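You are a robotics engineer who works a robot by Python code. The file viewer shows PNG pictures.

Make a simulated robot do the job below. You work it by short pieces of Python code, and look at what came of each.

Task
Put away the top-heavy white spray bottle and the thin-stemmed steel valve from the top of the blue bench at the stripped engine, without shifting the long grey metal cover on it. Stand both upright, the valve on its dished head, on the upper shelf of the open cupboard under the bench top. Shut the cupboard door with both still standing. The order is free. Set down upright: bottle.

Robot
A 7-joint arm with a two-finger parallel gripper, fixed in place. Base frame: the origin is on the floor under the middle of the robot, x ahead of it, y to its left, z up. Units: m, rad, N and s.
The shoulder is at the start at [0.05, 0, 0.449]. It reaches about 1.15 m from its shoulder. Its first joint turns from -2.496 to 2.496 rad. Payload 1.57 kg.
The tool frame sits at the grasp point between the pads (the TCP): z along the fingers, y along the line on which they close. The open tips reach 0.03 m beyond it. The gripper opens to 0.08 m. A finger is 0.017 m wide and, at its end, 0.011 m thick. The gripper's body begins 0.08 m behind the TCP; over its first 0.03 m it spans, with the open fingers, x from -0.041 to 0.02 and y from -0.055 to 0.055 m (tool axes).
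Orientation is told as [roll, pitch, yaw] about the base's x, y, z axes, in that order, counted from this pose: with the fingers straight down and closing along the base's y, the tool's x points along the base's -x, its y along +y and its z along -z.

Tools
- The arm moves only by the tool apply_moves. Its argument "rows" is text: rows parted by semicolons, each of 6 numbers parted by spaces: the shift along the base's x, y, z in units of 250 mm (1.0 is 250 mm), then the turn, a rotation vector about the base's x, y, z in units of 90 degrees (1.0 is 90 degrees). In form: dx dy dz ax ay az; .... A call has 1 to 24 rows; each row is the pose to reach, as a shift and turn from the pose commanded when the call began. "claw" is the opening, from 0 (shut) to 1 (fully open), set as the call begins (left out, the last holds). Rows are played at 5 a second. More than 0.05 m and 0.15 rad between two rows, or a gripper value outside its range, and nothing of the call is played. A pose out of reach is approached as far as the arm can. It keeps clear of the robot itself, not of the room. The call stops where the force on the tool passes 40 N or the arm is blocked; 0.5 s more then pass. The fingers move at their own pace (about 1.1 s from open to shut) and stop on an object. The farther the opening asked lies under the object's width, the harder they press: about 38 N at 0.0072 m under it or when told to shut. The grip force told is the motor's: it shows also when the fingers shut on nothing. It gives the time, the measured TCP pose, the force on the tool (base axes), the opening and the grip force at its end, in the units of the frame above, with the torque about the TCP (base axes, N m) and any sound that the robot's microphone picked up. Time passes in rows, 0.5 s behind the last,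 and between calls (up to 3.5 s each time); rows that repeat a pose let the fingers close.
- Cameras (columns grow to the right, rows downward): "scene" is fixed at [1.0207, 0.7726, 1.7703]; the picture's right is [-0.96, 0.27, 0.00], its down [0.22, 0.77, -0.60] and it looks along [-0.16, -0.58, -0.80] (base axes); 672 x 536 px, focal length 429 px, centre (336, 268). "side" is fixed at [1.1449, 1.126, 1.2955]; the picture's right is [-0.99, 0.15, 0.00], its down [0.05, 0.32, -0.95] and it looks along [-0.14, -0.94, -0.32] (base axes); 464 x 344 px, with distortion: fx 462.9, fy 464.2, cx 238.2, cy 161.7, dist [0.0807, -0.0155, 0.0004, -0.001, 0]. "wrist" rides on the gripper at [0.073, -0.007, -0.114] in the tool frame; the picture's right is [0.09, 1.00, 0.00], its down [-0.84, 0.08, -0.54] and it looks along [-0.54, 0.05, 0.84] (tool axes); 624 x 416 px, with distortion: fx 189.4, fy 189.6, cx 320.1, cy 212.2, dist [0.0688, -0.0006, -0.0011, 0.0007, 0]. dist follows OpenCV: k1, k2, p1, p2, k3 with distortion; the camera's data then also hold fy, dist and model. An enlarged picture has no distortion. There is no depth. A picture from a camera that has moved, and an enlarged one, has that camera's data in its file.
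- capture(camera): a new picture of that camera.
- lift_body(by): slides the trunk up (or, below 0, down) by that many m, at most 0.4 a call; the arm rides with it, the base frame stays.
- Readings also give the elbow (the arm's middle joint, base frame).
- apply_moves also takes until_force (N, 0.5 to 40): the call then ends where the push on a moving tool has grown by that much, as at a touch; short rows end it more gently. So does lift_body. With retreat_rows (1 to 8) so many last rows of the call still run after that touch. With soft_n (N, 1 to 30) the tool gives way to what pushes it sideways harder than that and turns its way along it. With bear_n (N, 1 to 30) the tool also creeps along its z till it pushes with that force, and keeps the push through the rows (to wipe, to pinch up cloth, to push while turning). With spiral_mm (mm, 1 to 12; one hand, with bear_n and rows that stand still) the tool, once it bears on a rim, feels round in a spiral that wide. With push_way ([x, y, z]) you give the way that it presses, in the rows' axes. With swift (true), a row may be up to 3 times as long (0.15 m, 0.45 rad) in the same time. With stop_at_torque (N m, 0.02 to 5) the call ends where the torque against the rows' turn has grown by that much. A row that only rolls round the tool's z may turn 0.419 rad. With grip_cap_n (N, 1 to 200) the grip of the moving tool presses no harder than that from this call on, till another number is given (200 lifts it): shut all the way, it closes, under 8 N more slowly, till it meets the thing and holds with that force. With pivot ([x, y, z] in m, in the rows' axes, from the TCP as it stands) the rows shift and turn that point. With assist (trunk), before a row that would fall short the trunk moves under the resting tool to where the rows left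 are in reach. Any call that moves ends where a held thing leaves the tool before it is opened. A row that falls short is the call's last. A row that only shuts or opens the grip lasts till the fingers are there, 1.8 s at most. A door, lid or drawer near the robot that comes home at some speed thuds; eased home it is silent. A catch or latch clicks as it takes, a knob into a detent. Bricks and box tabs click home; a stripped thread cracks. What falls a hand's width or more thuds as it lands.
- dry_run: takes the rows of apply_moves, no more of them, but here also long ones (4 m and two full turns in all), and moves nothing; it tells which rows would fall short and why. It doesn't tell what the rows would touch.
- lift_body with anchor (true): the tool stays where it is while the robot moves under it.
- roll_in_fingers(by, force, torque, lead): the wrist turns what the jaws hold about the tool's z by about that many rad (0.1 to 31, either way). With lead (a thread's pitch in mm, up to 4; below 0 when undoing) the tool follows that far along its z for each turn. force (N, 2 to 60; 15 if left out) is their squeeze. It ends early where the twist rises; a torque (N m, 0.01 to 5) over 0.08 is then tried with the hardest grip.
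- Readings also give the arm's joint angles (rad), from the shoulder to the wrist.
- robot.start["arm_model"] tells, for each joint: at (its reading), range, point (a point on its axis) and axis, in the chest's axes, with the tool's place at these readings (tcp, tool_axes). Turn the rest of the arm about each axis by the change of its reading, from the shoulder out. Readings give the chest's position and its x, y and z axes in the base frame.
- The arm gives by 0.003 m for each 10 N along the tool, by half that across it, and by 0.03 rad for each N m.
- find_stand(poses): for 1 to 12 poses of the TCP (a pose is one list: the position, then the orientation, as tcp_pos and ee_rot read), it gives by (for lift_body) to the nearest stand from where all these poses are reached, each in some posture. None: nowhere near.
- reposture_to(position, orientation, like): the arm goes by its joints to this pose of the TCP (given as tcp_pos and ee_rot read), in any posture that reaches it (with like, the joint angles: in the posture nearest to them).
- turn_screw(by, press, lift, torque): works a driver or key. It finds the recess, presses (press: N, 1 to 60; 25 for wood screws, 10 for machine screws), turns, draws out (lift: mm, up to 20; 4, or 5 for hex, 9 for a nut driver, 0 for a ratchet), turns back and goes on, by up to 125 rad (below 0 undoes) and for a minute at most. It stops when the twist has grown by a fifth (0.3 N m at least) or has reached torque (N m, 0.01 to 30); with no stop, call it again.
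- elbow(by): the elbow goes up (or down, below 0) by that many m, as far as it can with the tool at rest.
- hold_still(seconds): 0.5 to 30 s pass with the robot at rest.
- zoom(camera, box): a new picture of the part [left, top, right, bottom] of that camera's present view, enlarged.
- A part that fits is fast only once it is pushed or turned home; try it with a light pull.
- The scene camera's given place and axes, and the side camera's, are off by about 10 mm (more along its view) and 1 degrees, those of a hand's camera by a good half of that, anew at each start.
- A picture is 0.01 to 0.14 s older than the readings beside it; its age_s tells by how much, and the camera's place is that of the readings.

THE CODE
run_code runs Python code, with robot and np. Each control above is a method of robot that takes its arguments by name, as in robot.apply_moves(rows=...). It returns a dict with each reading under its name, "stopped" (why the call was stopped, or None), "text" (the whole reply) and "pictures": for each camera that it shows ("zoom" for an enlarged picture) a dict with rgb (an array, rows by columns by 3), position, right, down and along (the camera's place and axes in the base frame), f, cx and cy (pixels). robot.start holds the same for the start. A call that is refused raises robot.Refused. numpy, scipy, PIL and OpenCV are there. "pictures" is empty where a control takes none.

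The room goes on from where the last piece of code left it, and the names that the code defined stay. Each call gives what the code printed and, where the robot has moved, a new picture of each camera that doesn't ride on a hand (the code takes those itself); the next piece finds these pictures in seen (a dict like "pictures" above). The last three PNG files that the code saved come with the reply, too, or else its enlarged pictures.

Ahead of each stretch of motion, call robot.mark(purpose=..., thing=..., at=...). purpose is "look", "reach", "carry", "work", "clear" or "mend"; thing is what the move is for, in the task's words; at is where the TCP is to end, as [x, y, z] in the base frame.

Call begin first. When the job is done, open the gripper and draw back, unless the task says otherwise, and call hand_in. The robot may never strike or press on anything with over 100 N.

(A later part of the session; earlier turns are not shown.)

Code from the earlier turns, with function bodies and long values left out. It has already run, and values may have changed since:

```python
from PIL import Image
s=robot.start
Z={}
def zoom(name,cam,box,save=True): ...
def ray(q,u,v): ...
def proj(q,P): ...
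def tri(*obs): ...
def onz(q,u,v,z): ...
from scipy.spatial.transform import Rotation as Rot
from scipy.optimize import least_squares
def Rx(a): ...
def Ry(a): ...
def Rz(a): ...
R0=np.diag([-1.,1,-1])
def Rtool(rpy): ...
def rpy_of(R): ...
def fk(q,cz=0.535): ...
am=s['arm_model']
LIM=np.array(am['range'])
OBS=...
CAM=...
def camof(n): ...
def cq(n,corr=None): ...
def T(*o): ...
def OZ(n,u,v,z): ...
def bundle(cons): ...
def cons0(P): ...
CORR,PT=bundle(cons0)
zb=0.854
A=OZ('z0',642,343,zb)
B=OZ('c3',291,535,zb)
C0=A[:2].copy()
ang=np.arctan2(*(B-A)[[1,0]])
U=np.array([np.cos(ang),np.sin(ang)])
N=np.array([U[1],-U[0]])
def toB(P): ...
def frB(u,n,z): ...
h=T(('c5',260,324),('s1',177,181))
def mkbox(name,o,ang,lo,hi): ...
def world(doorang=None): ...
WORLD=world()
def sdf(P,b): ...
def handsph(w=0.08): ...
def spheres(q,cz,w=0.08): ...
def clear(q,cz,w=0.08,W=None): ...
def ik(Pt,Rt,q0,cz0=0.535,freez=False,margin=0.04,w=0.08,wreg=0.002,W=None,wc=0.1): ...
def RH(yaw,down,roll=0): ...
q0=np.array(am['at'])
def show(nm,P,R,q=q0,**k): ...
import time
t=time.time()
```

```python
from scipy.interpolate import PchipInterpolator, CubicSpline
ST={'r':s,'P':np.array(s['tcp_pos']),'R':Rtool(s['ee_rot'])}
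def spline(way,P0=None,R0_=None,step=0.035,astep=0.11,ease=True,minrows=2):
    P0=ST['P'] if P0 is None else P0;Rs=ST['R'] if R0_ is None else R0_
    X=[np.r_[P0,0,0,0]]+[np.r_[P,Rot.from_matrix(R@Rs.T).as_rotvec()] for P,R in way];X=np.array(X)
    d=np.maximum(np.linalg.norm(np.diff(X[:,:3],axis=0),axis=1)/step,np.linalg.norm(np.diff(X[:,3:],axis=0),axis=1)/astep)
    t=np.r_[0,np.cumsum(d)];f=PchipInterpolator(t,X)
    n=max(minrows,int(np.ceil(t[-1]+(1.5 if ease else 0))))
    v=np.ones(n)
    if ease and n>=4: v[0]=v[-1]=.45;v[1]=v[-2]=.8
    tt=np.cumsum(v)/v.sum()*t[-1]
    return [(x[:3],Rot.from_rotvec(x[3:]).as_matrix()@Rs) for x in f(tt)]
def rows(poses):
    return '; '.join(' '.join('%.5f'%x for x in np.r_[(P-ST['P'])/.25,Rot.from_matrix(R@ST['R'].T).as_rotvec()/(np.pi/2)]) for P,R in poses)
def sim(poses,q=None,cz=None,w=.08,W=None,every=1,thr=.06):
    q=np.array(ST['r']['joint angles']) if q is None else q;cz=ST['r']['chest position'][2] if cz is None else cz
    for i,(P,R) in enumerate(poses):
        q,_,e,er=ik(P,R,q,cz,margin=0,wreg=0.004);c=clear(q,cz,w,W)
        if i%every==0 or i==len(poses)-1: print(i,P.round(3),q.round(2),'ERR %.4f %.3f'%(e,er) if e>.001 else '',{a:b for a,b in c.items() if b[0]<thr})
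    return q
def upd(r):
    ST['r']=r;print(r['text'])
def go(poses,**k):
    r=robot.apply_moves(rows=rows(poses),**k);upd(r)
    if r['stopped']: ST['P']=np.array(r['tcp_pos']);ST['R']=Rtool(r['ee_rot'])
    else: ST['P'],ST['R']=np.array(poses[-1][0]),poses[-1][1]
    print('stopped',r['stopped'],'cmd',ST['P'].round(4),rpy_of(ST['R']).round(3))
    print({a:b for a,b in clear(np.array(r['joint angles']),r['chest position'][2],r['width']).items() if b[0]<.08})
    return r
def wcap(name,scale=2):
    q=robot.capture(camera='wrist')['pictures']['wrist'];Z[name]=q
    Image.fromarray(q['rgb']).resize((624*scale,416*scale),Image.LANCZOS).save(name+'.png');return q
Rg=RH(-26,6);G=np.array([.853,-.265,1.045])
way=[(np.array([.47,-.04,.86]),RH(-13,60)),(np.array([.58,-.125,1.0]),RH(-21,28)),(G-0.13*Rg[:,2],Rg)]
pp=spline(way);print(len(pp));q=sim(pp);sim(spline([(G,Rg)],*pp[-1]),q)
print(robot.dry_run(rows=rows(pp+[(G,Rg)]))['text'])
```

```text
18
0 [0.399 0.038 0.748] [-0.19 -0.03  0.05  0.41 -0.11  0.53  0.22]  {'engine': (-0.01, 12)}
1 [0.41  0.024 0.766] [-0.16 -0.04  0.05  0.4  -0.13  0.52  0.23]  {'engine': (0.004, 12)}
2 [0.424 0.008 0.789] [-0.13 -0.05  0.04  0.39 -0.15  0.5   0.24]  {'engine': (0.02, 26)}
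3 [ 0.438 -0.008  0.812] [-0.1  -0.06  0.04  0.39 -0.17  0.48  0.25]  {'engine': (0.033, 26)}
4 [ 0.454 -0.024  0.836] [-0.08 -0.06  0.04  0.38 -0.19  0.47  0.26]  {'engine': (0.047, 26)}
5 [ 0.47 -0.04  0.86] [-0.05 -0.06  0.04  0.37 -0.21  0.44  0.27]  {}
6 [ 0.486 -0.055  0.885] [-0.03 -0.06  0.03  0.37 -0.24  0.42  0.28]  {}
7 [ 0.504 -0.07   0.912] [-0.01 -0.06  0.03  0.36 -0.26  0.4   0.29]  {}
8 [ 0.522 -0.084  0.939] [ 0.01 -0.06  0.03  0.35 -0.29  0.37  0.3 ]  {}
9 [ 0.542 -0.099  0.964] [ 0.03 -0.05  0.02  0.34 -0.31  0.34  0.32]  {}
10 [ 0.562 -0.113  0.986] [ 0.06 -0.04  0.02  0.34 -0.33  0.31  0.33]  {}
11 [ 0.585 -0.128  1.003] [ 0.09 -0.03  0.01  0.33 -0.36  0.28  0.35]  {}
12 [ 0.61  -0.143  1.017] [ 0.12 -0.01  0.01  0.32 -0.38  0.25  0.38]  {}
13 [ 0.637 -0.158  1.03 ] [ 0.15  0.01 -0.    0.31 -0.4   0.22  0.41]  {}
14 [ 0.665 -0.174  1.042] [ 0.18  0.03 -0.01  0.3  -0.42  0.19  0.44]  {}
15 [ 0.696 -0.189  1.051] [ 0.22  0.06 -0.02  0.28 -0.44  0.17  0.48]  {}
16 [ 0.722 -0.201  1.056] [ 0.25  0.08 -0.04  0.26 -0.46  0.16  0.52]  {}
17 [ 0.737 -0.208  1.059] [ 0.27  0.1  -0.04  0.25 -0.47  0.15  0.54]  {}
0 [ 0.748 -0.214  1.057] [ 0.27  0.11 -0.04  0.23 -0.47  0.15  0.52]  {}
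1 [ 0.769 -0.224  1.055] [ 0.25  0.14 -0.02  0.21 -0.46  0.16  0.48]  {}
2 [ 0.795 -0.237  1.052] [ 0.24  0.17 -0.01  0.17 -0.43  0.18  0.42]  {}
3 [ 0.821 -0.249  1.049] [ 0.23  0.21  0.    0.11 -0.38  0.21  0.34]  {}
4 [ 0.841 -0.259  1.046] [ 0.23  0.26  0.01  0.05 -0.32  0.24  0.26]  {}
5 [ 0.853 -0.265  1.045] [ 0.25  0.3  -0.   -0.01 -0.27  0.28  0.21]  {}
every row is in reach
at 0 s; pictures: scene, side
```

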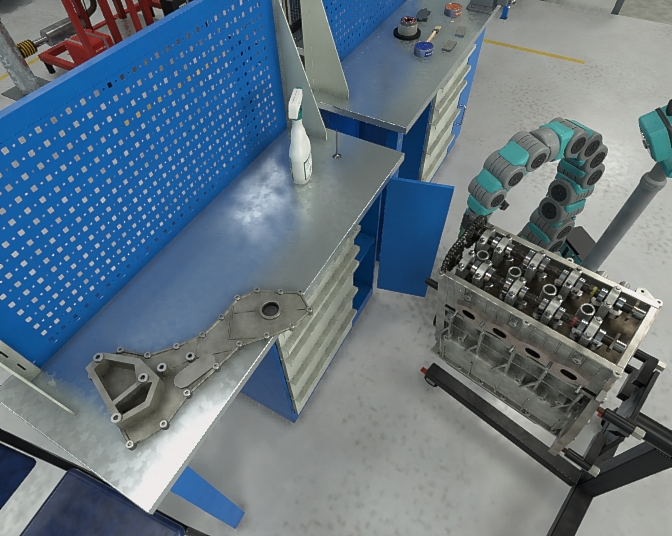

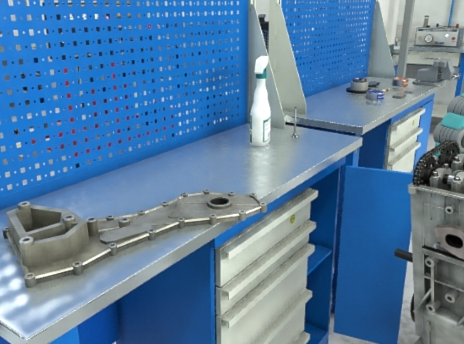

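```python
robot.mark(purpose='reach',thing='white spray bottle',at=G.tolist())
r=go(spline([(np.array([.46,-.04,.84]),RH(-14,58))]))
wcap('w1')
```

```text
time_s: 2.6
tcp_pos: [0.4579, -0.0397, 0.8395]
ee_rot: [-0.004, -0.556, -0.242]
force: [-0.4, -0.1, 0.1]
ft_torque: [0.03, -0.03, 0.0]
width: 0.0797
grasp_force: 0.1
joint angles: [-0.021, -0.086, 0.017, 0.412, -0.182, 0.405, 0.278]
elbow: [0.0846, -0.011, 1.0562]
joints allow a turn about the tool's z of: [0.698, -4.014]
trunk travel left (down, up): [-0.169, 0.041]
chest position: [0.0001, 0.0012, 0.535]
chest axes: [[1.0, 0.0, 0.0], [0.0, 1.0, -0.0009], [0.0, 0.0009, 1.0]]
stopped None cmd [ 0.46 -0.04  0.84] [-0.    -0.559 -0.244]
{'engine': (0.059, 26)}
at 3 s; pictures: scene, side, w1.png
```

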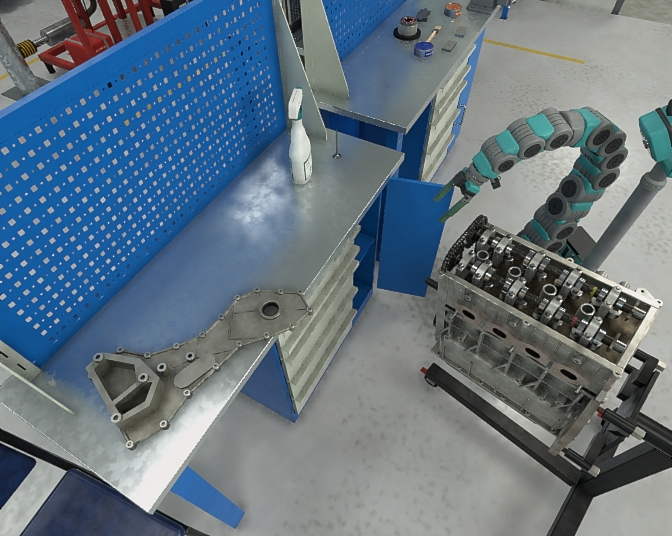

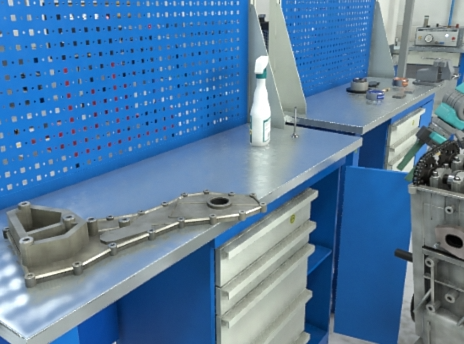

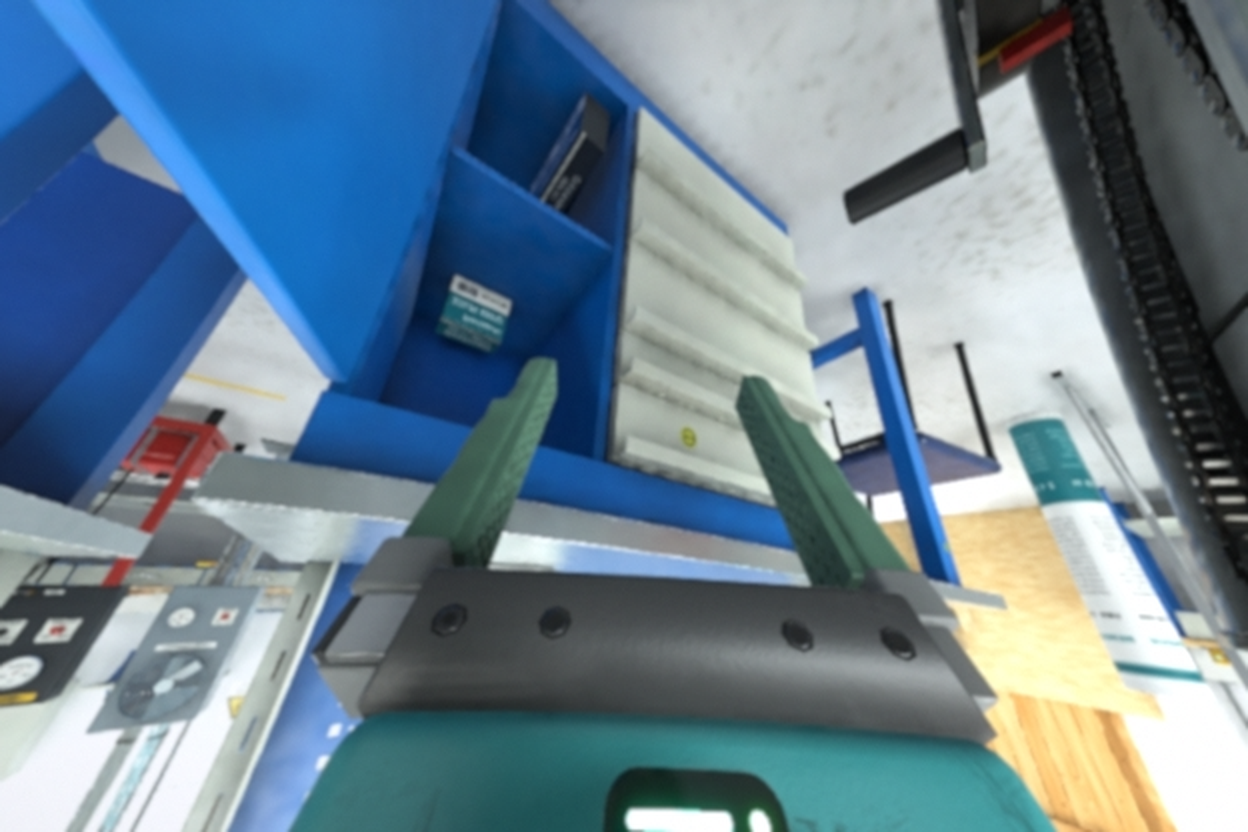

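```python
zoom('w1a','wrist',[150,55,390,245]);zoom('w1b','wrist',[70,150,250,300]);zoom('c6','scene',[420,160,510,232])
```

```text
w1a (414, 624, 3) 430.0 417.4 339.7
w1b (414, 624, 3) 533.2 729.8 171.8
c6 (536, 672, 3) 3195.5 -624.3 804.0
at 3 s; pictures: w1a.png, w1b.png, c6.png
```

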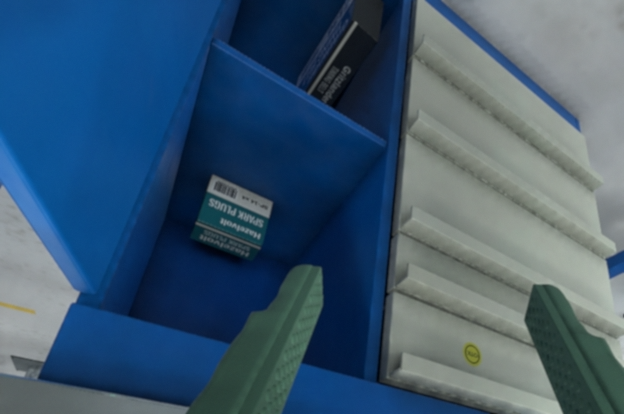

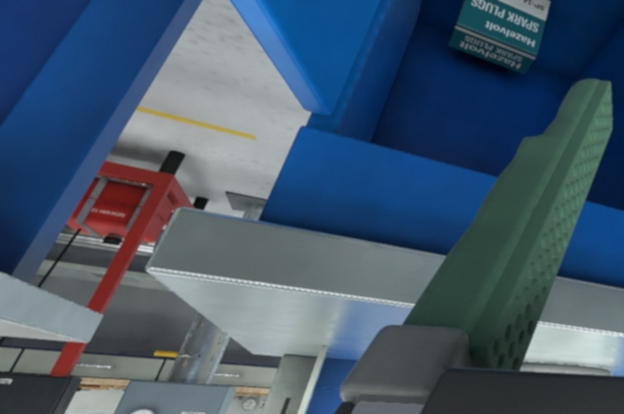

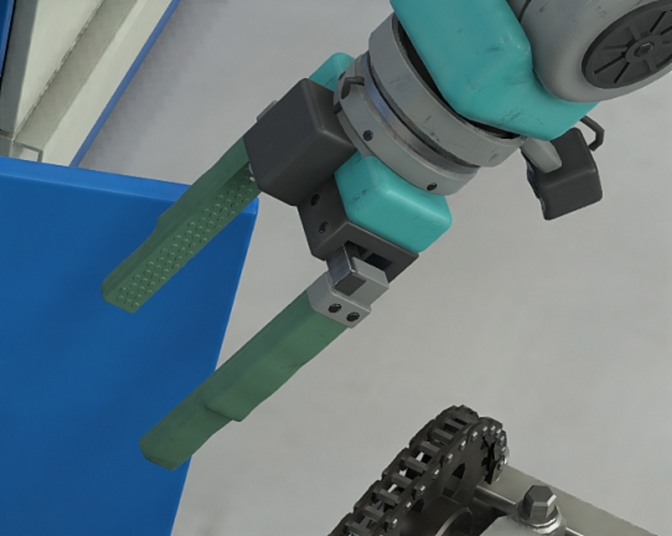

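```python
Pm=np.array(r['tcp_pos']);Rm=Rtool(r['ee_rot'])
for y in(-.051,-.04,.04,.051):
    print(y,[proj(cq('c6'),Pm+Rm@[x,y,.03]).round(0) for x in(-.0085,.0085)],[proj(cq('w1a'),Pm+Rm@[x,y,.03]).round(0) for x in(-.0085,.0085)])
OBS['bench_corner'].append(('w1b',147,269))
OBS['door_th'].append(('w1b',330,115))
OBS['shelf_fc'].append(('w1a',212,44))
OBS['crank'].append(('w1',424.5,103))
OBS['box_bl']=[('w1a',212,176),('wa',222,251)]
OBS['box_br']=[('w1a',273,202),('wa',284,286)]
OBS['box_tl']=[('w1a',196,223),('wa',173,299)]
OBS['box_tr']=[('w1a',261,248),('wa',246,334)]
OBS['tipN']=[('c6',160,455)];OBS['tipF']=[('c6',119,299)]
KN={'tipN':Pm+Rm@[0,.0455,.03],'tipF':Pm+Rm@[0,-.0455,.03]}
def cons1(P):
    r=cons0(P)
    for k,v in KN.items(): r+=list((P[k]-v)/.002)
    r+=[(P[k][2]-P['shelf_fc'][2])/.002 for k in('box_bl','box_br')]
    return r
CORR,PT=bundle(cons1)
```

```text
-0.051 [array([111., 275.]), array([142., 290.])] [array([291., 295.]), array([288., 254.])]
-0.04 [array([116., 294.]), array([146., 308.])] [array([319., 298.]), array([318., 257.])]
0.04 [array([149., 433.]), array([180., 447.])] [array([522., 315.]), array([532., 275.])]
0.051 [array([153., 453.]), array([185., 467.])] [array([549., 317.]), array([561., 278.])]
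valve_top [ 0.7192 -0.3361  0.959 ] [('z0', [-0.3, -0.0]), ('s0', [0.4, 0.0])]
valve_base [ 0.7201 -0.3324  0.8597] [('z0', [-0.3, -0.0]), ('s0', [0.5, 0.0])]
bench_corner [ 0.4987 -0.2858  0.858 ] [('z0', [-0.0, 0.7]), ('s0', [-0.2, -0.5]), ('w1b', [-0.1, 0.2])]
panel_foot [ 0.7312 -0.4278  0.8595] [('z0', [0.3, -0.1]), ('s0', [-0.5, 0.5])]
door_th [ 0.545  -0.2884  0.7565] [('c5', [0.1, -1.8]), ('s1', [0.1, -1.4]), ('w1b', [0.5, -0.8])]
door_bh [ 0.5448 -0.2884  0.074 ] [('c5', [0.5, 0.4]), ('s1', [-0.1, 0.6]), ('wb', [-1.4, 5.9])]
door_bf [ 0.3439 -0.1765  0.074 ] [('c5', [-0.7, -0.5]), ('wb', [0.9, -0.3])]
shelf_fc [ 0.5688 -0.3069  0.4242] [('c5', [0.1, -0.1]), ('s1', [-0.6, -0.3]), ('wa', [-0.8, 0.9]), ('w1a', [0.9, -1.6])]
eng_c [0.6047 0.2335 0.8983] [('z1', [-0.2, -0.0]), ('s1', [0.4, -0.0])]
crank [0.5377 0.084  0.637 ] [('z1', [0.2, 0.3]), ('s1', [0.5, 0.2]), ('w0', [-0.2, 0.2]), ('w1', [-0.4, 0.3])]
k1 [1.4281 0.2456 0.9169] [('c3', [0.1, -0.0]), ('s3', [-0.1, -0.0])]
k2 [1.3864 0.3953 0.9147] [('c3', [0.1, -0.0]), ('s3', [-0.1, -0.0])]
k3 [1.3743 0.4412 0.8748] [('c3', [-0.4, 0.4]), ('s3', [0.5, -0.6])]
k4 [1.3064 0.4177 0.8747] [('c3', [-0.1, 0.1]), ('s3', [0.1, -0.1])]
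k5 [1.2546 0.3634 0.875 ] [('c3', [0.1, -0.2]), ('s3', [-0.2, 0.4])]
k6 [0.9477 0.2309 0.875 ] [('c3', [0.8, -0.2]), ('s3', [-1.4, 0.5])]
k7 [1.0638 0.135  0.8747] [('c3', [0.1, 0.1]), ('s3', [-0.1, -0.2])]
k8 [1.1288 0.2768 0.875 ] [('c3', [-0.1, -0.2]), ('s3', [0.1, 0.5])]
door_tf [ 0.344  -0.1765  0.7565] [('c5', [0.2, -0.1])]
box_bl [ 0.7431 -0.4247  0.4244] [('w1a', [-0.9, -0.1]), ('wa', [0.7, 0.4])]
box_br [ 0.8065 -0.357   0.4243] [('w1a', [-0.0, 0.4]), ('wa', [0.1, -0.4])]
box_tl [ 0.7472 -0.4268  0.5098] [('w1a', [0.0, 0.0]), ('wa', [-0.0, -0.0])]
box_tr [ 0.8252 -0.3709  0.4987] [('w1a', [0.1, 0.1]), ('wa', [-0.1, -0.1])]
tipN [4.831e-01 3.000e-04 8.147e-01] [('c6', [-0.1, 0.1])]
tipF [ 0.4624 -0.0885  0.8147] [('c6', [0.1, 0.1])]
{'scene': array([ 0.0027,  0.0069, -0.0167,  0.0045, -0.0145,  0.006 ]), 'side': array([ 0.0006,  0.0036, -0.0148, -0.0045,  0.0045,  0.0003]), 'wrist': array([ 0.0009, -0.0017, -0.0072, -0.0038, -0.0085,  0.0043])}
at 3 s; pictures: none, as the robot has not moved
```

```python
zb=0.859
A=PT['bench_corner'];B=OZ('c3',291,535,zb)
C0=A[:2].copy();ang=np.arctan2(*(B-A)[[1,0]]);U=np.array([np.cos(ang),np.sin(ang)]);N=np.array([U[1],-U[0]]);print(np.degrees(ang))
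def ON(n_,u,v,nn):
    o,d=ray(cq(n_),u,v);t=(nn-(o[:2]-C0)@N)/(d[:2]@N);return toB(o+t*d).round(4)
for k in ('door_th','shelf_fc','box_bl','box_br','valve_base'): print(k,toB(PT[k]).round(3))
print('shelf left',toB(OZ('w1a',385,147,.424)), 'back left',toB(OZ('w1a',290,264,.424)))
for nn in(.03,.04,.05): print('rail',ON('w1a',72,303,nn),ON('w1a',378,383,nn),ON('w1a',100,309,nn),ON('w1a',362,379,nn))
print('top under',ON('w1b',178,208,0))
r=go(spline([(np.array([.535,-.095,.935]),RH(-20,36)),(np.array([.62,-.148,1.0]),RH(-24,22))]))
wcap('w2')
```

```text
45.41840052601611
door_th [0.031 0.035 0.757]
shelf_fc [0.034 0.065 0.424]
box_bl [0.073 0.272 0.424]
box_br [0.165 0.269 0.424]
valve_base [0.122 0.19  0.86 ]
shelf left [0.25378783 0.06893869 0.424     ] back left [0.2467034  0.41933842 0.424     ]
rail [0.0218 0.03   0.7699] [0.2568 0.03   0.7687] [0.0372 0.03   0.7689] [0.2399 0.03   0.769 ]
rail [0.0202 0.04   0.766 ] [0.2622 0.04   0.7648] [0.0361 0.04   0.765 ] [0.2447 0.04   0.7651]
rail [0.0187 0.05   0.7621] [0.2675 0.05   0.7609] [0.0349 0.05   0.7611] [0.2496 0.05   0.7612]
top under [-3.000e-04  0.000e+00  8.316e-01]
time_s: 5.5
tcp_pos: [0.62, -0.15, 0.9999]
ee_rot: [-0.007, -1.181, -0.409]
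force: [-0.2, -1.0, 0.2]
ft_torque: [0.02, 0.01, 0.02]
width: 0.0797
grasp_force: 0.1
joint angles: [0.208, -0.007, -0.04, 0.335, -0.257, 0.225, 0.354]
elbow: [0.1712, -0.0025, 1.0577]
joints allow a turn about the tool's z of: [3.316, -3.665]
trunk travel left (down, up): [-0.169, 0.041]
chest position: [0.0005, 0.0011, 0.535]
chest axes: [[1.0, 0.0, -0.0007], [0.0, 1.0, -0.0008], [0.0007, 0.0008, 1.0]]
stopped None cmd [ 0.62  -0.148  1.   ] [-0.    -1.187 -0.419]
{}
at 6 s; pictures: scene, side, w2.png
```

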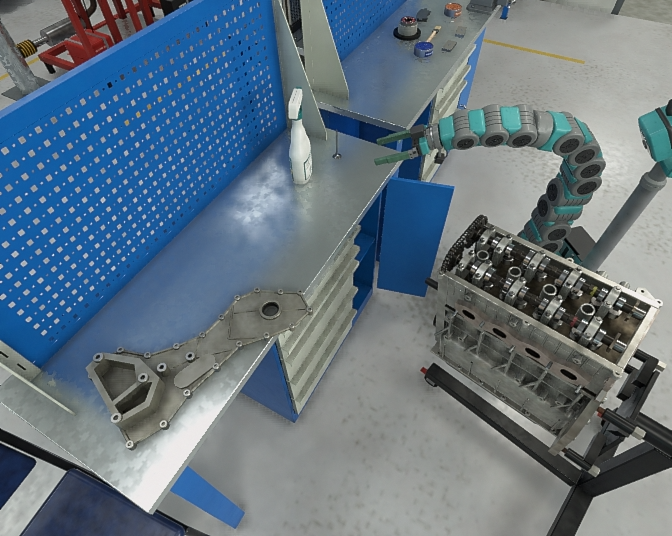

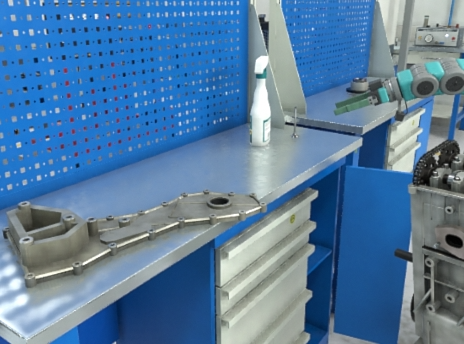

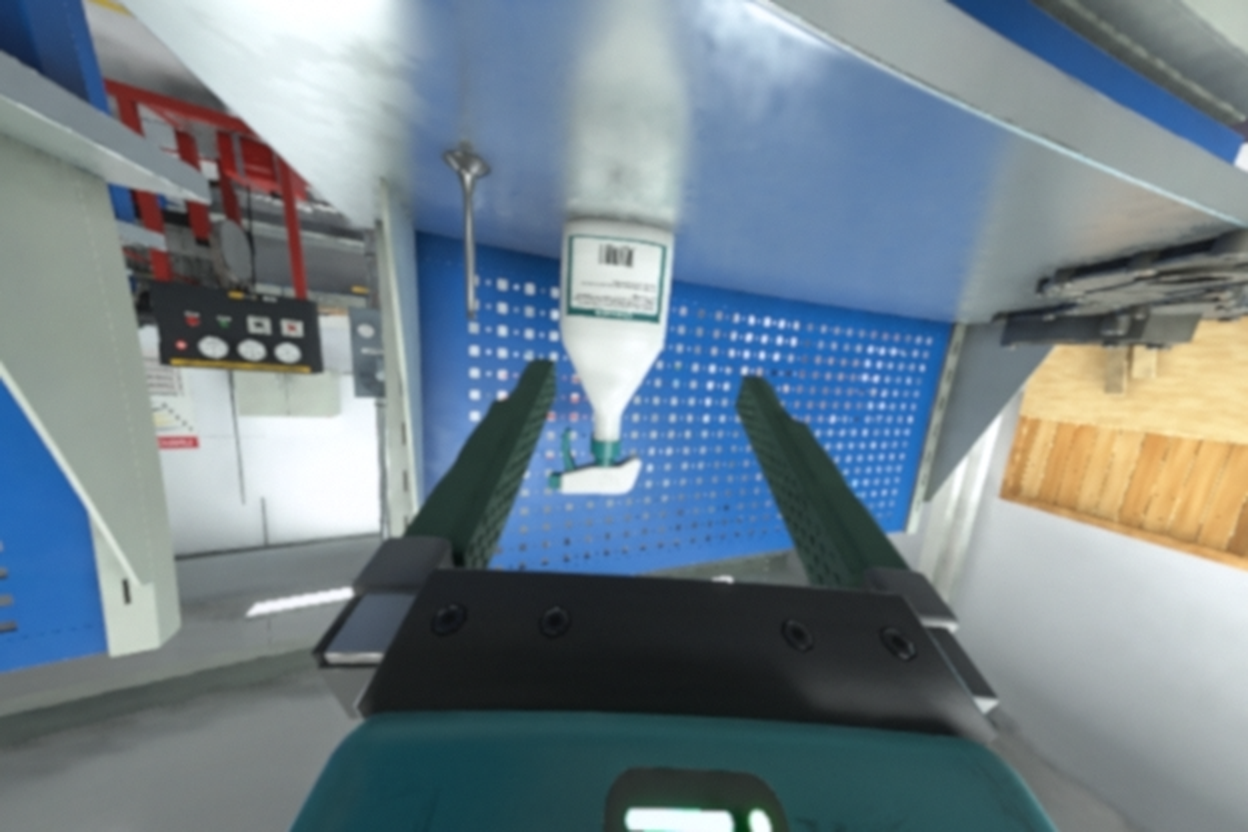

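```python
zoom('w2a','wrist',[190,60,370,260]);zoom('w2b','wrist',[255,185,350,255]);zoom('c7','scene',[365,115,455,187],False);zoom('s7','side',[320,65,400,125],False)
a=np.zeros((536,672+464,3),np.uint8);a[:,:672]=Z['c7']['rgb'];a[:348,672:]=Z['s7']['rgb'];Image.fromarray(a).save('c7s7.png')
P2=np.array(r['tcp_pos']);R2=Rtool(r['ee_rot'])
for y in(-.0455,.0455): print([proj(cq(n),P2+R2@[0,y,.03]).round(0) for n in('c7','s7')])
print(proj(cq('w2a'),PT['valve_top']),proj(cq('w2a'),PT['valve_base']),proj(cq('w2a'),PT['panel_foot']))
```

```text
w2a (414, 624, 3) 406.3 394.0 311.9
w2b (414, 624, 3) 1124.3 415.3 160.7
c7 (536, 672, 3) 3195.5 -214.9 1139.0
s7 (348, 464, 3) 2698.9 -472.9 559.4
[array([102., 204.]), array([102., 237.])]
[array([ 82., 352.]), array([ 90., 275.])]
[211.09352663 198.54146789] [215.86601402  46.77213713] [132.92140306  63.46795286]
at 6 s; pictures: w2a.png, w2b.png, c7s7.png
```

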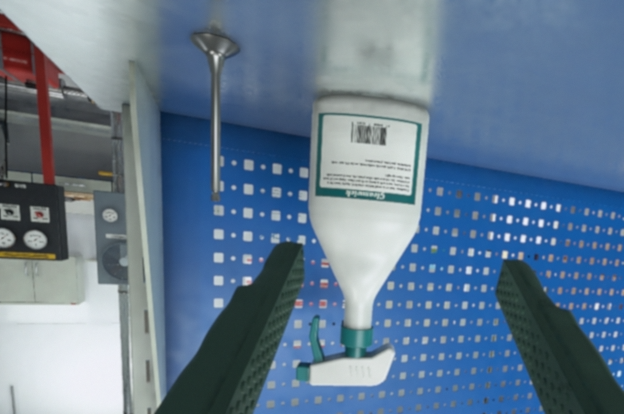

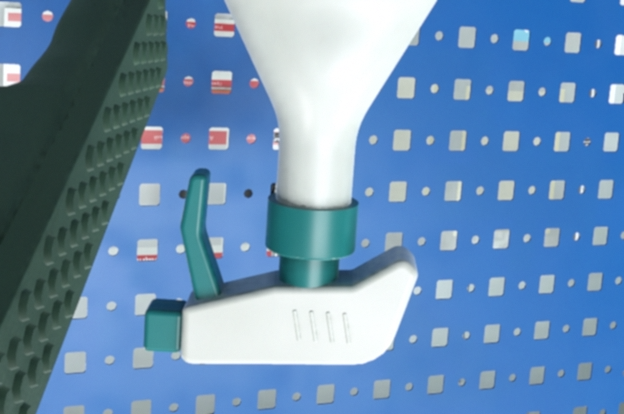

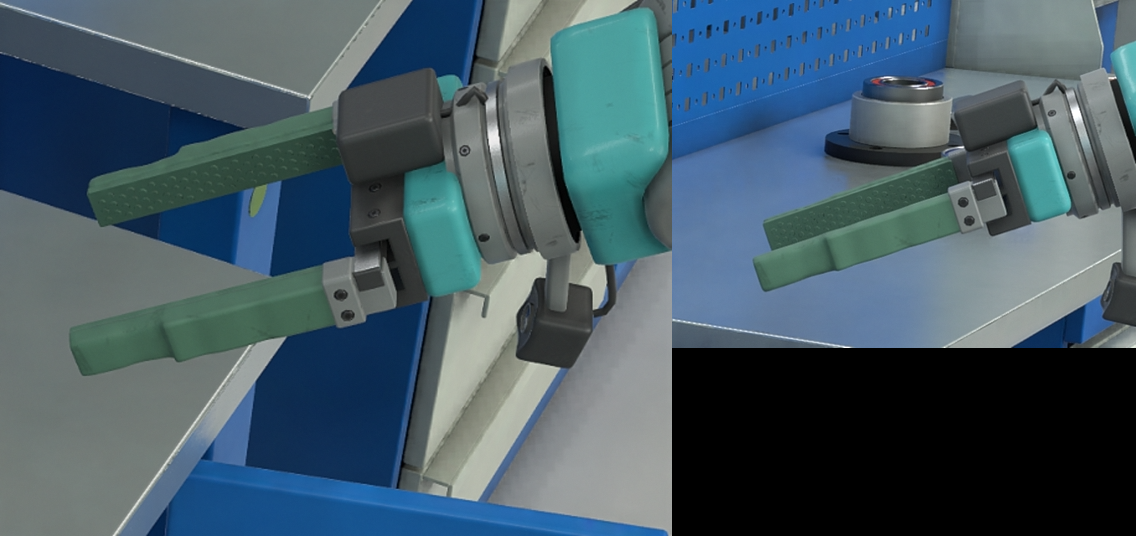

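```python
OBS['tipN2']=[('c7',78,350),('s7',87,273)];OBS['tipF2']=[('c7',96,202),('s7',97,236)]
KN['tipN2']=P2+R2@[0,.0455,.03];KN['tipF2']=P2+R2@[0,-.0455,.03]
OBS['valve_top'].append(('w2a',216.5,200));OBS['valve_base'].append(('w2a',216,43));OBS['panel_foot'].append(('w2a',133,61))
OBS['collar']=[('cb',322,165),('sb',218,84),('w2b',312,226)]
OBS['nozzle']=[('cb',331,32),('w2b',146,348)]
CORR,PT=bundle(cons1)
Cb=PT['collar'];dv=PT['nozzle']-Cb;print('head dir',np.degrees(np.arctan2(dv[1],dv[0])))
def onplane(n_,u,v,P0,yaw):
    a=np.array([np.cos(np.radians(yaw)),np.sin(np.radians(yaw)),0]);l=np.array([-a[1],a[0],0])
    o,d=ray(cq(n_),u,v);P=o+d*((P0-o)@a)/(d@a);return round((P-P0)@l,4),round(P[2],4)
for nm,uv in dict(trigtip=(209,170),trigin=(206,235),colL0=(268,198),colL1=(266,245),colR0=(358,203),colR1=(355,250),neckL=(279,150),neckR=(356,155),nL2=(274,115),nR2=(361,120),nL3=(262,80),nR3=(381,80),top=(300,362),back=(417,270),backlow=(400,246)).items(): print(nm,onplane('w2b',*uv,Cb,-26))
for nm,uv in dict(bl=(313,103),br=(429,110),sl=(309,205),sr=(420,218)).items(): print(nm,onplane('w2a',*uv,Cb,-26))
for nm,uv in dict(l=(192,37),r=(240,49),s1=(211,130),s2=(221,130)).items(): print('valve',nm,onplane('w2a',*uv,PT['valve_base'],-48))
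```

```text
valve_top [ 0.7186 -0.3308  0.9596] [('z0', [-0.4, 1.6]), ('s0', [0.2, -0.5]), ('w2a', [-0.6, 0.5])]
valve_base [ 0.7183 -0.3311  0.8584] [('z0', [-0.2, 0.5]), ('s0', [0.4, 0.5]), ('w2a', [-0.4, 0.5])]
bench_corner [ 0.4981 -0.2833  0.8573] [('z0', [0.0, 1.2]), ('s0', [-0.4, -0.6]), ('w1b', [-0.2, 0.2])]
panel_foot [ 0.7295 -0.4253  0.8588] [('z0', [0.3, 0.2]), ('s0', [-0.5, 0.6]), ('w2a', [-0.2, 0.4])]
door_th [ 0.5443 -0.2865  0.7563] [('c5', [-0.0, -2.0]), ('s1', [-0.1, -1.6]), ('w1b', [0.5, -1.1])]
door_bh [ 0.5442 -0.2866  0.0726] [('c5', [0.6, 0.3]), ('s1', [0.0, 1.3]), ('wb', [-1.4, 5.9])]
door_bf [ 0.3434 -0.1749  0.0725] [('c5', [-0.5, -0.8]), ('wb', [1.6, 0.1])]
shelf_fc [ 0.5681 -0.3052  0.4235] [('c5', [-0.1, -0.3]), ('s1', [-0.7, -0.1]), ('wa', [-1.2, 0.7]), ('w1a', [1.7, -2.5])]
eng_c [0.603  0.2322 0.8973] [('z1', [-0.2, -0.0]), ('s1', [0.2, -0.0])]
crank [0.5365 0.0838 0.636 ] [('z1', [0.2, 0.2]), ('s1', [0.4, 0.3]), ('w0', [-0.3, 0.1]), ('w1', [-0.3, 0.4])]
k1 [1.4256 0.2432 0.9171] [('c3', [0.1, -0.0]), ('s3', [-0.1, -0.0])]
k2 [1.3842 0.3927 0.915 ] [('c3', [0.1, -0.0]), ('s3', [-0.1, -0.0])]
k3 [1.3724 0.4385 0.8748] [('c3', [-0.4, 0.3]), ('s3', [0.5, -0.4])]
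k4 [1.3044 0.4152 0.8748] [('c3', [-0.1, 0.0]), ('s3', [0.1, 0.0])]
k5 [1.2525 0.3611 0.875 ] [('c3', [0.1, -0.2]), ('s3', [-0.2, 0.5])]
k6 [0.9457 0.2296 0.8749] [('c3', [0.8, -0.2]), ('s3', [-1.4, 0.4])]
k7 [1.0615 0.1337 0.8747] [('c3', [0.1, 0.1]), ('s3', [-0.1, -0.3])]
k8 [1.1266 0.2749 0.8749] [('c3', [-0.1, -0.2]), ('s3', [0.1, 0.5])]
door_tf [ 0.3437 -0.1748  0.7561] [('c5', [0.3, -0.3])]
box_bl [ 0.7427 -0.4217  0.4235] [('w1a', [-0.3, -0.5]), ('wa', [0.2, 0.7])]
box_br [ 0.8054 -0.354   0.4234] [('w1a', [0.5, 0.0]), ('wa', [-0.4, -0.1])]
box_tl [ 0.7574 -0.4347  0.4996] [('w1a', [0.0, 0.0]), ('wa', [-0.0, -0.0])]
box_tr [ 0.8355 -0.3765  0.489 ] [('w1a', [0.1, 0.1]), ('wa', [-0.1, -0.1])]
tipN [4.824e-01 8.000e-04 8.144e-01] [('c6', [-0.2, 0.1])]
tipF [ 0.4618 -0.0876  0.8143] [('c6', [-0.1, 0.0])]
tipN2 [ 0.6635 -0.1198  0.9886] [('c7', [0.1, 0.1]), ('s7', [-0.2, -0.0])]
tipF2 [ 0.6274 -0.2034  0.9881] [('c7', [0.2, 0.2]), ('s7', [-0.2, -0.3])]
collar [ 0.8477 -0.2755  1.075 ] [('cb', [-0.6, -0.9]), ('sb', [2.9, 0.2]), ('w2b', [0.3, -0.4])]
nozzle [ 0.8251 -0.3291  1.1264] [('cb', [0.3, -0.5]), ('w2b', [0.2, -0.3])]
{'scene': array([ 0.0046,  0.0021, -0.0135,  0.0011, -0.0148,  0.0074]), 'side': array([ 0.0021,  0.0019, -0.0119, -0.0059,  0.005 ,  0.002 ]), 'wrist': array([-0.0006, -0.0022, -0.0066, -0.0016, -0.0036,  0.0018])}
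head dir -112.90362183052007
trigtip (np.float64(-0.0382), np.float64(1.057))
trigin (np.float64(-0.038), np.float64(1.081))
colL0 (np.float64(-0.0166), np.float64(1.0658))
colL1 (np.float64(-0.0163), np.float64(1.0834))
colR0 (np.float64(0.016), np.float64(1.0655))
colR1 (np.float64(0.0162), np.float64(1.0832))
neckL (np.float64(-0.0138), np.float64(1.0479))
neckR (np.float64(0.0139), np.float64(1.0478))
nL2 (np.float64(-0.0163), np.float64(1.0354))
nR2 (np.float64(0.0147), np.float64(1.0349))
nL3 (np.float64(-0.0213), np.float64(1.0232))
nR3 (np.float64(0.0207), np.float64(1.02))
top (np.float64(-0.001), np.float64(1.1276))
back (np.float64(0.0396), np.float64(1.0893))
backlow (np.float64(0.0326), np.float64(1.0806))
bl (np.float64(-0.0537), np.float64(0.8627))
br (np.float64(0.0516), np.float64(0.8575))
sl (np.float64(-0.0532), np.float64(0.952))
sr (np.float64(0.0527), np.float64(0.9547))
valve l (np.float64(-0.0141), np.float64(0.8582))
valve r (np.float64(0.0152), np.float64(0.8577))
valve s1 (np.float64(-0.0028), np.float64(0.9129))
valve s2 (np.float64(0.0036), np.float64(0.9118))
at 6 s; pictures: none, as the robot has not moved
```

```python
zb=0.858
A=PT['bench_corner'];B=OZ('c3',291,535,zb)
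C0=A[:2].copy();ang=np.arctan2(*(B-A)[[1,0]]);U=np.array([np.cos(ang),np.sin(ang)]);N=np.array([U[1],-U[0]]);print(np.degrees(ang))
print('shelf left',toB(OZ('w1a',385,147,.4235)),toB(PT['shelf_fc']),toB(PT['box_br']),toB(PT['k6']))
def world(doorang=None):
    return [mkbox('top',C0,ang,[0,-.45,.83],[1.2,0,.858]),
     mkbox('rail',C0,ang,[.02,-.45,.765],[.8,-.03,.83]),
     mkbox('wallR',C0,ang,[.02,-.45,0],[.038,-.045,.83]),
     mkbox('drawers',C0,ang,[.248,-.45,0],[.8,-.04,.83]),
     mkbox('handles',C0,ang,[.266,-.45,0],[.8,-.018,.76]),
     mkbox('cover',C0,ang,[.58,-.15,.858],[1.1,.055,.88]),
     mkbox('shelf',C0,ang,[.02,-.45,.405],[.26,-.06,.424]),
     mkbox('panel',C0,ang,[.055,-.45,.85],[.066,-.26,1.1]),
     mkbox('engine',[0.414,0.110],np.radians(35),[-.015,-.012,.4],[.24,.45,.975]),
     mkbox('crank',[0.5365,0.084],np.radians(35),[-.015,0,.62],[.015,.1,.65]),
     mkbox('door',[0.5443,-0.2865],np.radians(150.9) if doorang is None else doorang,[0,0,.07],[.23,.02,.757])]
WORLD=world()
rng=np.random.default_rng(0)
def best(P,R,n=4,w=.03,W=None,margin=.035,seeds=None):
    out=[]
    for q in (seeds or [np.array([0,.05,0,.63,.5,-.4,-.2]),np.array([.8,0,-.5,.6,0,-.4,.5]),np.array([-.8,0,.5,.6,1,-.4,-.5])]):
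        q,cz,e,er=ik(np.array(P),R,q,.45,True,margin,w,wreg=.0005,W=W);c=clear(q,cz,w,W)
        m=min(c.items(),key=lambda a:a[1][0]);out.append((e+er*.3+max(0,.03-m[1][0]),q.round(2),round(cz,3),round(e,4),round(er,3),m))
    return min(out,key=lambda a:round(a[0],3))[1:]
for dn in (0,10,20):
  for (u,n,yw) in ((.17,-.0,-33),(.19,-.05,-30),(.25,-.06,-25),(.3,-.06,-20)):
    for z in (.8,.64):
        print(dn,u,n,yw,z,*best(frB(u,n,z),RH(yw,dn)))
```

```text
45.26247759929809
shelf left [0.25232285 0.0687087  0.4235    ] [0.03374871 0.06517961 0.42348193] [0.16609388 0.26807511 0.42339151] [ 0.6793531  -0.04304325  0.87493956]
0 0.17 -0.0 -33 0.8 [ 0.01 -0.03  0.    0.56  0.85 -0.27 -0.68] 0.461 0.0013 0.0 ('rail', (-0.004, 13))
0 0.17 -0.0 -33 0.64 [-0.    0.03 -0.04  0.64  0.66 -0.37 -0.24] 0.436 0.0 0.0 ('engine', (0.045, 11))
0 0.19 -0.05 -30 0.8 [-0.13 -0.05  0.04  0.58  0.9  -0.3  -0.77] 0.461 0.0001 0.0 ('top', (0.028, 13))
0 0.19 -0.05 -30 0.64 [-0.11 -0.03  0.11  0.64  0.71 -0.39 -0.59] 0.381 0.0 0.0 ('engine', (0.032, 12))
0 0.25 -0.06 -25 0.8 [-0.16 -0.01  0.62  0.64  0.2  -0.51 -1.31] 0.539 0.0004 0.001 ('engine', (0.006, 12))
0 0.25 -0.06 -25 0.64 [-0.16 -0.01  0.62  0.64  0.21 -0.51 -1.31] 0.379 0.0005 0.001 ('engine', (0.006, 12))
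0 0.3 -0.06 -20 0.8 [-0.21  0.03  0.62  0.62  0.09 -0.5  -1.24] 0.576 0.0006 0.002 ('engine', (-0.007, 11))
0 0.3 -0.06 -20 0.64 [-0.3  -0.    0.62  0.59  0.21 -0.47 -1.34] 0.366 0.0015 0.003 ('engine', (-0.007, 11))
10 0.17 -0.0 -33 0.8 [-0.06 -0.03  0.14  0.53  1.08 -0.27 -1.13] 0.477 0.0014 0.0 ('rail', (-0.003, 13))
10 0.17 -0.0 -33 0.64 [ 0.01  0.02  0.01  0.62  0.73 -0.3  -0.42] 0.455 0.0 0.0 ('drawers', (0.048, 20))
10 0.19 -0.05 -30 0.8 [-0.14 -0.06  0.08  0.55  1.18 -0.26 -1.11] 0.471 0.0 0.0 ('top', (0.031, 13))
10 0.19 -0.05 -30 0.64 [-0.1  -0.02  0.16  0.64  0.76 -0.36 -0.68] 0.441 0.0 0.0 ('engine', (0.034, 12))
10 0.25 -0.06 -25 0.8 [-0.63 -0.11  0.62  0.49  0.62 -0.5  -1.76] 0.441 0.0004 0.001 ('engine', (0.008, 12))
10 0.25 -0.06 -25 0.64 [-0.34 -0.05  0.62  0.57  0.52 -0.48 -1.5 ] 0.366 0.0005 0.001 ('engine', (0.008, 12))
10 0.3 -0.06 -20 0.8 [-0.33 -0.    0.62  0.58  0.39 -0.45 -1.38] 0.576 0.0006 0.002 ('engine', (-0.008, 11))
10 0.3 -0.06 -20 0.64 [-0.45 -0.04  0.62  0.54  0.5  -0.45 -1.52] 0.366 0.0014 0.003 ('engine', (-0.007, 11))
20 0.17 -0.0 -33 0.8 [-0.18 -0.04  0.3   0.51  1.2  -0.32 -1.49] 0.507 0.0015 0.0 ('rail', (-0.002, 13))
20 0.17 -0.0 -33 0.64 [ 0.03  0.02  0.05  0.59  0.92 -0.23 -0.69] 0.47 0.0 0.0 ('drawers', (0.049, 20))
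20 0.19 -0.05 -30 0.8 [-0.17 -0.05  0.13  0.52  1.46 -0.26 -1.44] 0.495 0.0 0.0 ('top', (0.034, 13))
20 0.19 -0.05 -30 0.64 [-0.09 -0.02  0.17  0.61  0.95 -0.3  -0.88] 0.463 0.0 0.0 ('engine', (0.035, 11))
20 0.25 -0.06 -25 0.8 [-0.86 -0.14  0.62  0.43  0.76 -0.53 -1.94] 0.444 0.0003 0.001 ('engine', (0.016, 12))
20 0.25 -0.06 -25 0.64 [-0.46 -0.07  0.62  0.53  0.75 -0.47 -1.64] 0.381 0.0003 0.001 ('engine', (0.015, 11))
20 0.3 -0.06 -20 0.8 [-0.47 -0.03  0.62  0.52  0.68 -0.43 -1.58] 0.576 0.0006 0.001 ('engine', (-0.006, 11))
20 0.3 -0.06 -20 0.64 [-0.18  0.09  0.62  0.62  0.27 -0.46 -1.18] 0.576 0.0009 0.002 ('engine', (-0.005, 11))
at 6 s; pictures: none, as the robot has not moved
```

```python
def jac(q,cz):
    P,R,_=fk(q,cz);J=np.zeros((6,7))
    for i in range(7):
        d=q.copy();d[i]+=1e-5;P1,R1,_=fk(d,cz);J[:3,i]=(P1-P)/1e-5;J[3:,i]=Rot.from_matrix(R1@R.T).as_rotvec()/1e-5
    return P,R,J
def dls(Pt,Rt,q,cz,wt=np.ones(7)):
    q=q.copy()
    for it in range(30):
        P,R,J=jac(q,cz);e=np.r_[Pt-P,Rot.from_matrix(Rt@R.T).as_rotvec()]
        if np.linalg.norm(e)<2e-5: break
        w_=wt.copy()
        for _ in range(3):
            Jw=J*w_;dq=w_*(Jw.T@np.linalg.solve(Jw@Jw.T+1e-4*np.eye(6),e))
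            bad=((q>=LIM[:,1]-.005)&(dq>0))|((q<=LIM[:,0]+.005)&(dq<0))
            if not bad.any(): break
            w_[bad]=0
        q=np.clip(q+dq*min(1,.1/np.abs(dq).max()),LIM[:,0]+.005,LIM[:,1]-.005)
    return q,np.linalg.norm(e[:3]),np.linalg.norm(e[3:])
def sim(poses,q=None,cz=None,w=.08,W=None,every=1,thr=.05,wt=np.ones(7)):
    q=np.array(ST['r']['joint angles']) if q is None else q;cz=ST['r']['chest position'][2] if cz is None else cz
    for i,(P,R) in enumerate(poses):
        q,e,er=dls(P,R,q,cz,wt);c=clear(q,cz,w,W[i] if W and isinstance(W[0],list) else W)
        if i%every==0 or i==len(poses)-1: print(i,P.round(3),q.round(2),'ERR %.4f %.3f'%(e,er) if e>.001 else '',{a:b for a,b in c.items() if b[0]<thr})
    return q
pp=spline([(np.array([.46,-.04,.84]),RH(-14,58))],np.array(s['tcp_pos']),Rtool(s['ee_rot']));q=sim(pp,q0,every=99)
q=sim(spline([(np.array([.535,-.095,.935]),RH(-20,36)),(np.array([.62,-.148,1.0]),RH(-24,22))],*pp[-1]),q,every=99)
DN=6
G=np.array([.8477,-.2755,1.046]);Rg=RH(-24,DN)
print('grasp');pp=spline([(G-.08*Rg[:,2],Rg),(G,Rg)]);q=sim(pp,every=3)
print('back');pp=spline([(G+[-.01,.005,.025],Rg),(frB(.19,.05,1.075),RH(-29,DN)),(frB(.165,-.06,1.06),RH(-32,DN)),(frB(.16,-.065,1.0),RH(-32,DN)),(frB(.16,-.065,.81),RH(-32,DN))],G,Rg);q=sim(pp,q,w=.028,every=2)
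print('in');pp=spline([(frB(.15,.05,.645),RH(-35,DN)),(frB(.145,.19,.635),RH(-38,DN)),(frB(.145,.19,.611),RH(-38,DN))],frB(.16,-.065,.65),RH(-32,DN));q=sim(pp,q,cz=.375,w=.028)
```

```text
0 [0.398 0.039 0.744] [-0.19 -0.03  0.05  0.41 -0.11  0.53  0.21]  {'engine': (-0.011, 12)}
7 [ 0.46 -0.04  0.84] [-0.02 -0.08  0.02  0.41 -0.19  0.4   0.29]  {}
0 [ 0.468 -0.046  0.852] [-0.01 -0.09  0.01  0.41 -0.19  0.39  0.29]  {}
8 [ 0.62  -0.148  1.   ] [ 0.2  -0.01 -0.04  0.34 -0.27  0.22  0.38]  {}
grasp
0 [ 0.631 -0.156  1.008] [ 0.22  0.   -0.05  0.33 -0.26  0.21  0.37]  {}
3 [ 0.702 -0.203  1.043] [ 0.29  0.06 -0.04  0.29 -0.29  0.15  0.37]  {}
6 [ 0.782 -0.247  1.054] [ 0.28  0.16 -0.01  0.18 -0.3   0.17  0.29]  {}
9 [ 0.848 -0.276  1.046] [ 0.23  0.29  0.03  0.01 -0.21  0.27  0.12]  {}
back
0 [ 0.843 -0.273  1.063] [ 0.29  0.32 -0.   -0.06 -0.16  0.32  0.11] ERR 0.0061 0.004 {}
2 [ 0.806 -0.255  1.073] [ 0.29  0.39 -0.01 -0.2  -0.17  0.45  0.07]  {'door': (0.027, 6)}
4 [ 0.743 -0.224  1.075] [ 0.73  0.41 -0.3  -0.29 -0.27  0.54  0.22]  {'door': (-0.025, 6)}
6 [ 0.677 -0.189  1.075] [ 1.35  0.31 -0.53 -0.29 -0.04  0.55  0.54]  {'door': (0.027, 6)}
8 [ 0.611 -0.147  1.071] [ 2.07  0.11 -0.43 -0.29  0.84  0.46  0.95] ERR 0.0286 0.019 {}
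10 [ 0.57  -0.124  1.056] [ 2.07  0.09 -0.38 -0.29  0.93  0.48  0.98] ERR 0.0649 0.034 {}
12 [ 0.565 -0.124  0.985] [ 1.85  0.15 -0.51 -0.29  0.52  0.51  0.95] ERR 0.1182 0.030 {}
14 [ 0.565 -0.124  0.918] [ 1.83  0.17 -0.62 -0.29  0.27  0.51  0.96] ERR 0.1540 0.028 {'engine': (0.046, 11)}
16 [ 0.565 -0.124  0.852] [ 2.02  0.1  -0.62 -0.29  0.42  0.45  1.11] ERR 0.1897 0.038 {'engine': (0.046, 10)}
18 [ 0.565 -0.124  0.81 ] [ 2.11  0.06 -0.62 -0.29  0.48  0.42  1.21] ERR 0.2121 0.043 {'top': (0.04, 30), 'engine': (0.041, 10)}
in
0 [ 0.574 -0.135  0.65 ] [ 2.16  0.05 -0.62 -0.29  0.5   0.41  1.22] ERR 0.2040 0.041 {'top': (0.011, 18), 'rail': (-0.013, 16), 'drawers': (-0.059, 20), 'handles': (-0.013, 20), 'door': (0.017, 8)}
1 [ 0.591 -0.156  0.649] [ 2.24  0.04 -0.62 -0.29  0.52  0.38  1.24] ERR 0.1888 0.037 {'top': (0.022, 18), 'rail': (-0.007, 18), 'drawers': (-0.042, 20), 'handles': (-0.024, 20), 'door': (0.006, 8)}
2 [ 0.612 -0.181  0.647] [ 2.34  0.02 -0.62 -0.29  0.54  0.36  1.28] ERR 0.1687 0.032 {'top': (0.026, 28), 'rail': (-0.028, 18), 'drawers': (-0.024, 20), 'handles': (-0.013, 26), 'door': (-0.005, 8)}
3 [ 0.634 -0.206  0.645] [ 2.42  0.   -0.62 -0.29  0.54  0.33  1.32] ERR 0.1474 0.027 {'top': (0.037, 29), 'rail': (-0.013, 28), 'drawers': (-0.016, 25), 'handles': (0.002, 25), 'door': (-0.015, 8)}
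4 [ 0.658 -0.233  0.644] [ 2.46 -0.01 -0.62 -0.29  0.54  0.32  1.36] ERR 0.1225 0.025 {'top': (0.042, 12), 'rail': (-0.011, 28), 'drawers': (-0.009, 25), 'handles': (0.009, 25), 'door': (-0.02, 8)}
5 [ 0.687 -0.264  0.643] [ 2.46 -0.02 -0.62 -0.29  0.52  0.33  1.38] ERR 0.0981 0.025 {'top': (0.047, 12), 'rail': (-0.006, 28), 'drawers': (-0.011, 25), 'handles': (0.007, 25), 'door': (-0.019, 8)}
6 [ 0.715 -0.293  0.641] [ 2.46 -0.02 -0.62 -0.29  0.51  0.33  1.41] ERR 0.0881 0.025 {'rail': (-0.001, 28), 'drawers': (-0.013, 25), 'handles': (0.005, 25), 'door': (-0.017, 8)}
7 [ 0.732 -0.311  0.638] [ 2.46 -0.03 -0.62 -0.29  0.51  0.33  1.43] ERR 0.0911 0.026 {'rail': (0.004, 28), 'drawers': (-0.016, 25), 'handles': (0.002, 25), 'door': (-0.015, 8)}
8 [ 0.735 -0.314  0.629] [ 2.46 -0.03 -0.62 -0.29  0.5   0.33  1.45] ERR 0.0965 0.027 {'rail': (0.01, 28), 'drawers': (-0.021, 25), 'handles': (-0.003, 25), 'door': (-0.013, 8)}
9 [ 0.735 -0.314  0.611] [ 2.46 -0.05 -0.62 -0.29  0.49  0.33  1.5 ] ERR 0.1061 0.030 {'rail': (0.025, 28), 'drawers': (-0.032, 25), 'handles': (-0.014, 25), 'door': (-0.006, 8)}
at 6 s; pictures: none, as the robot has not moved
```

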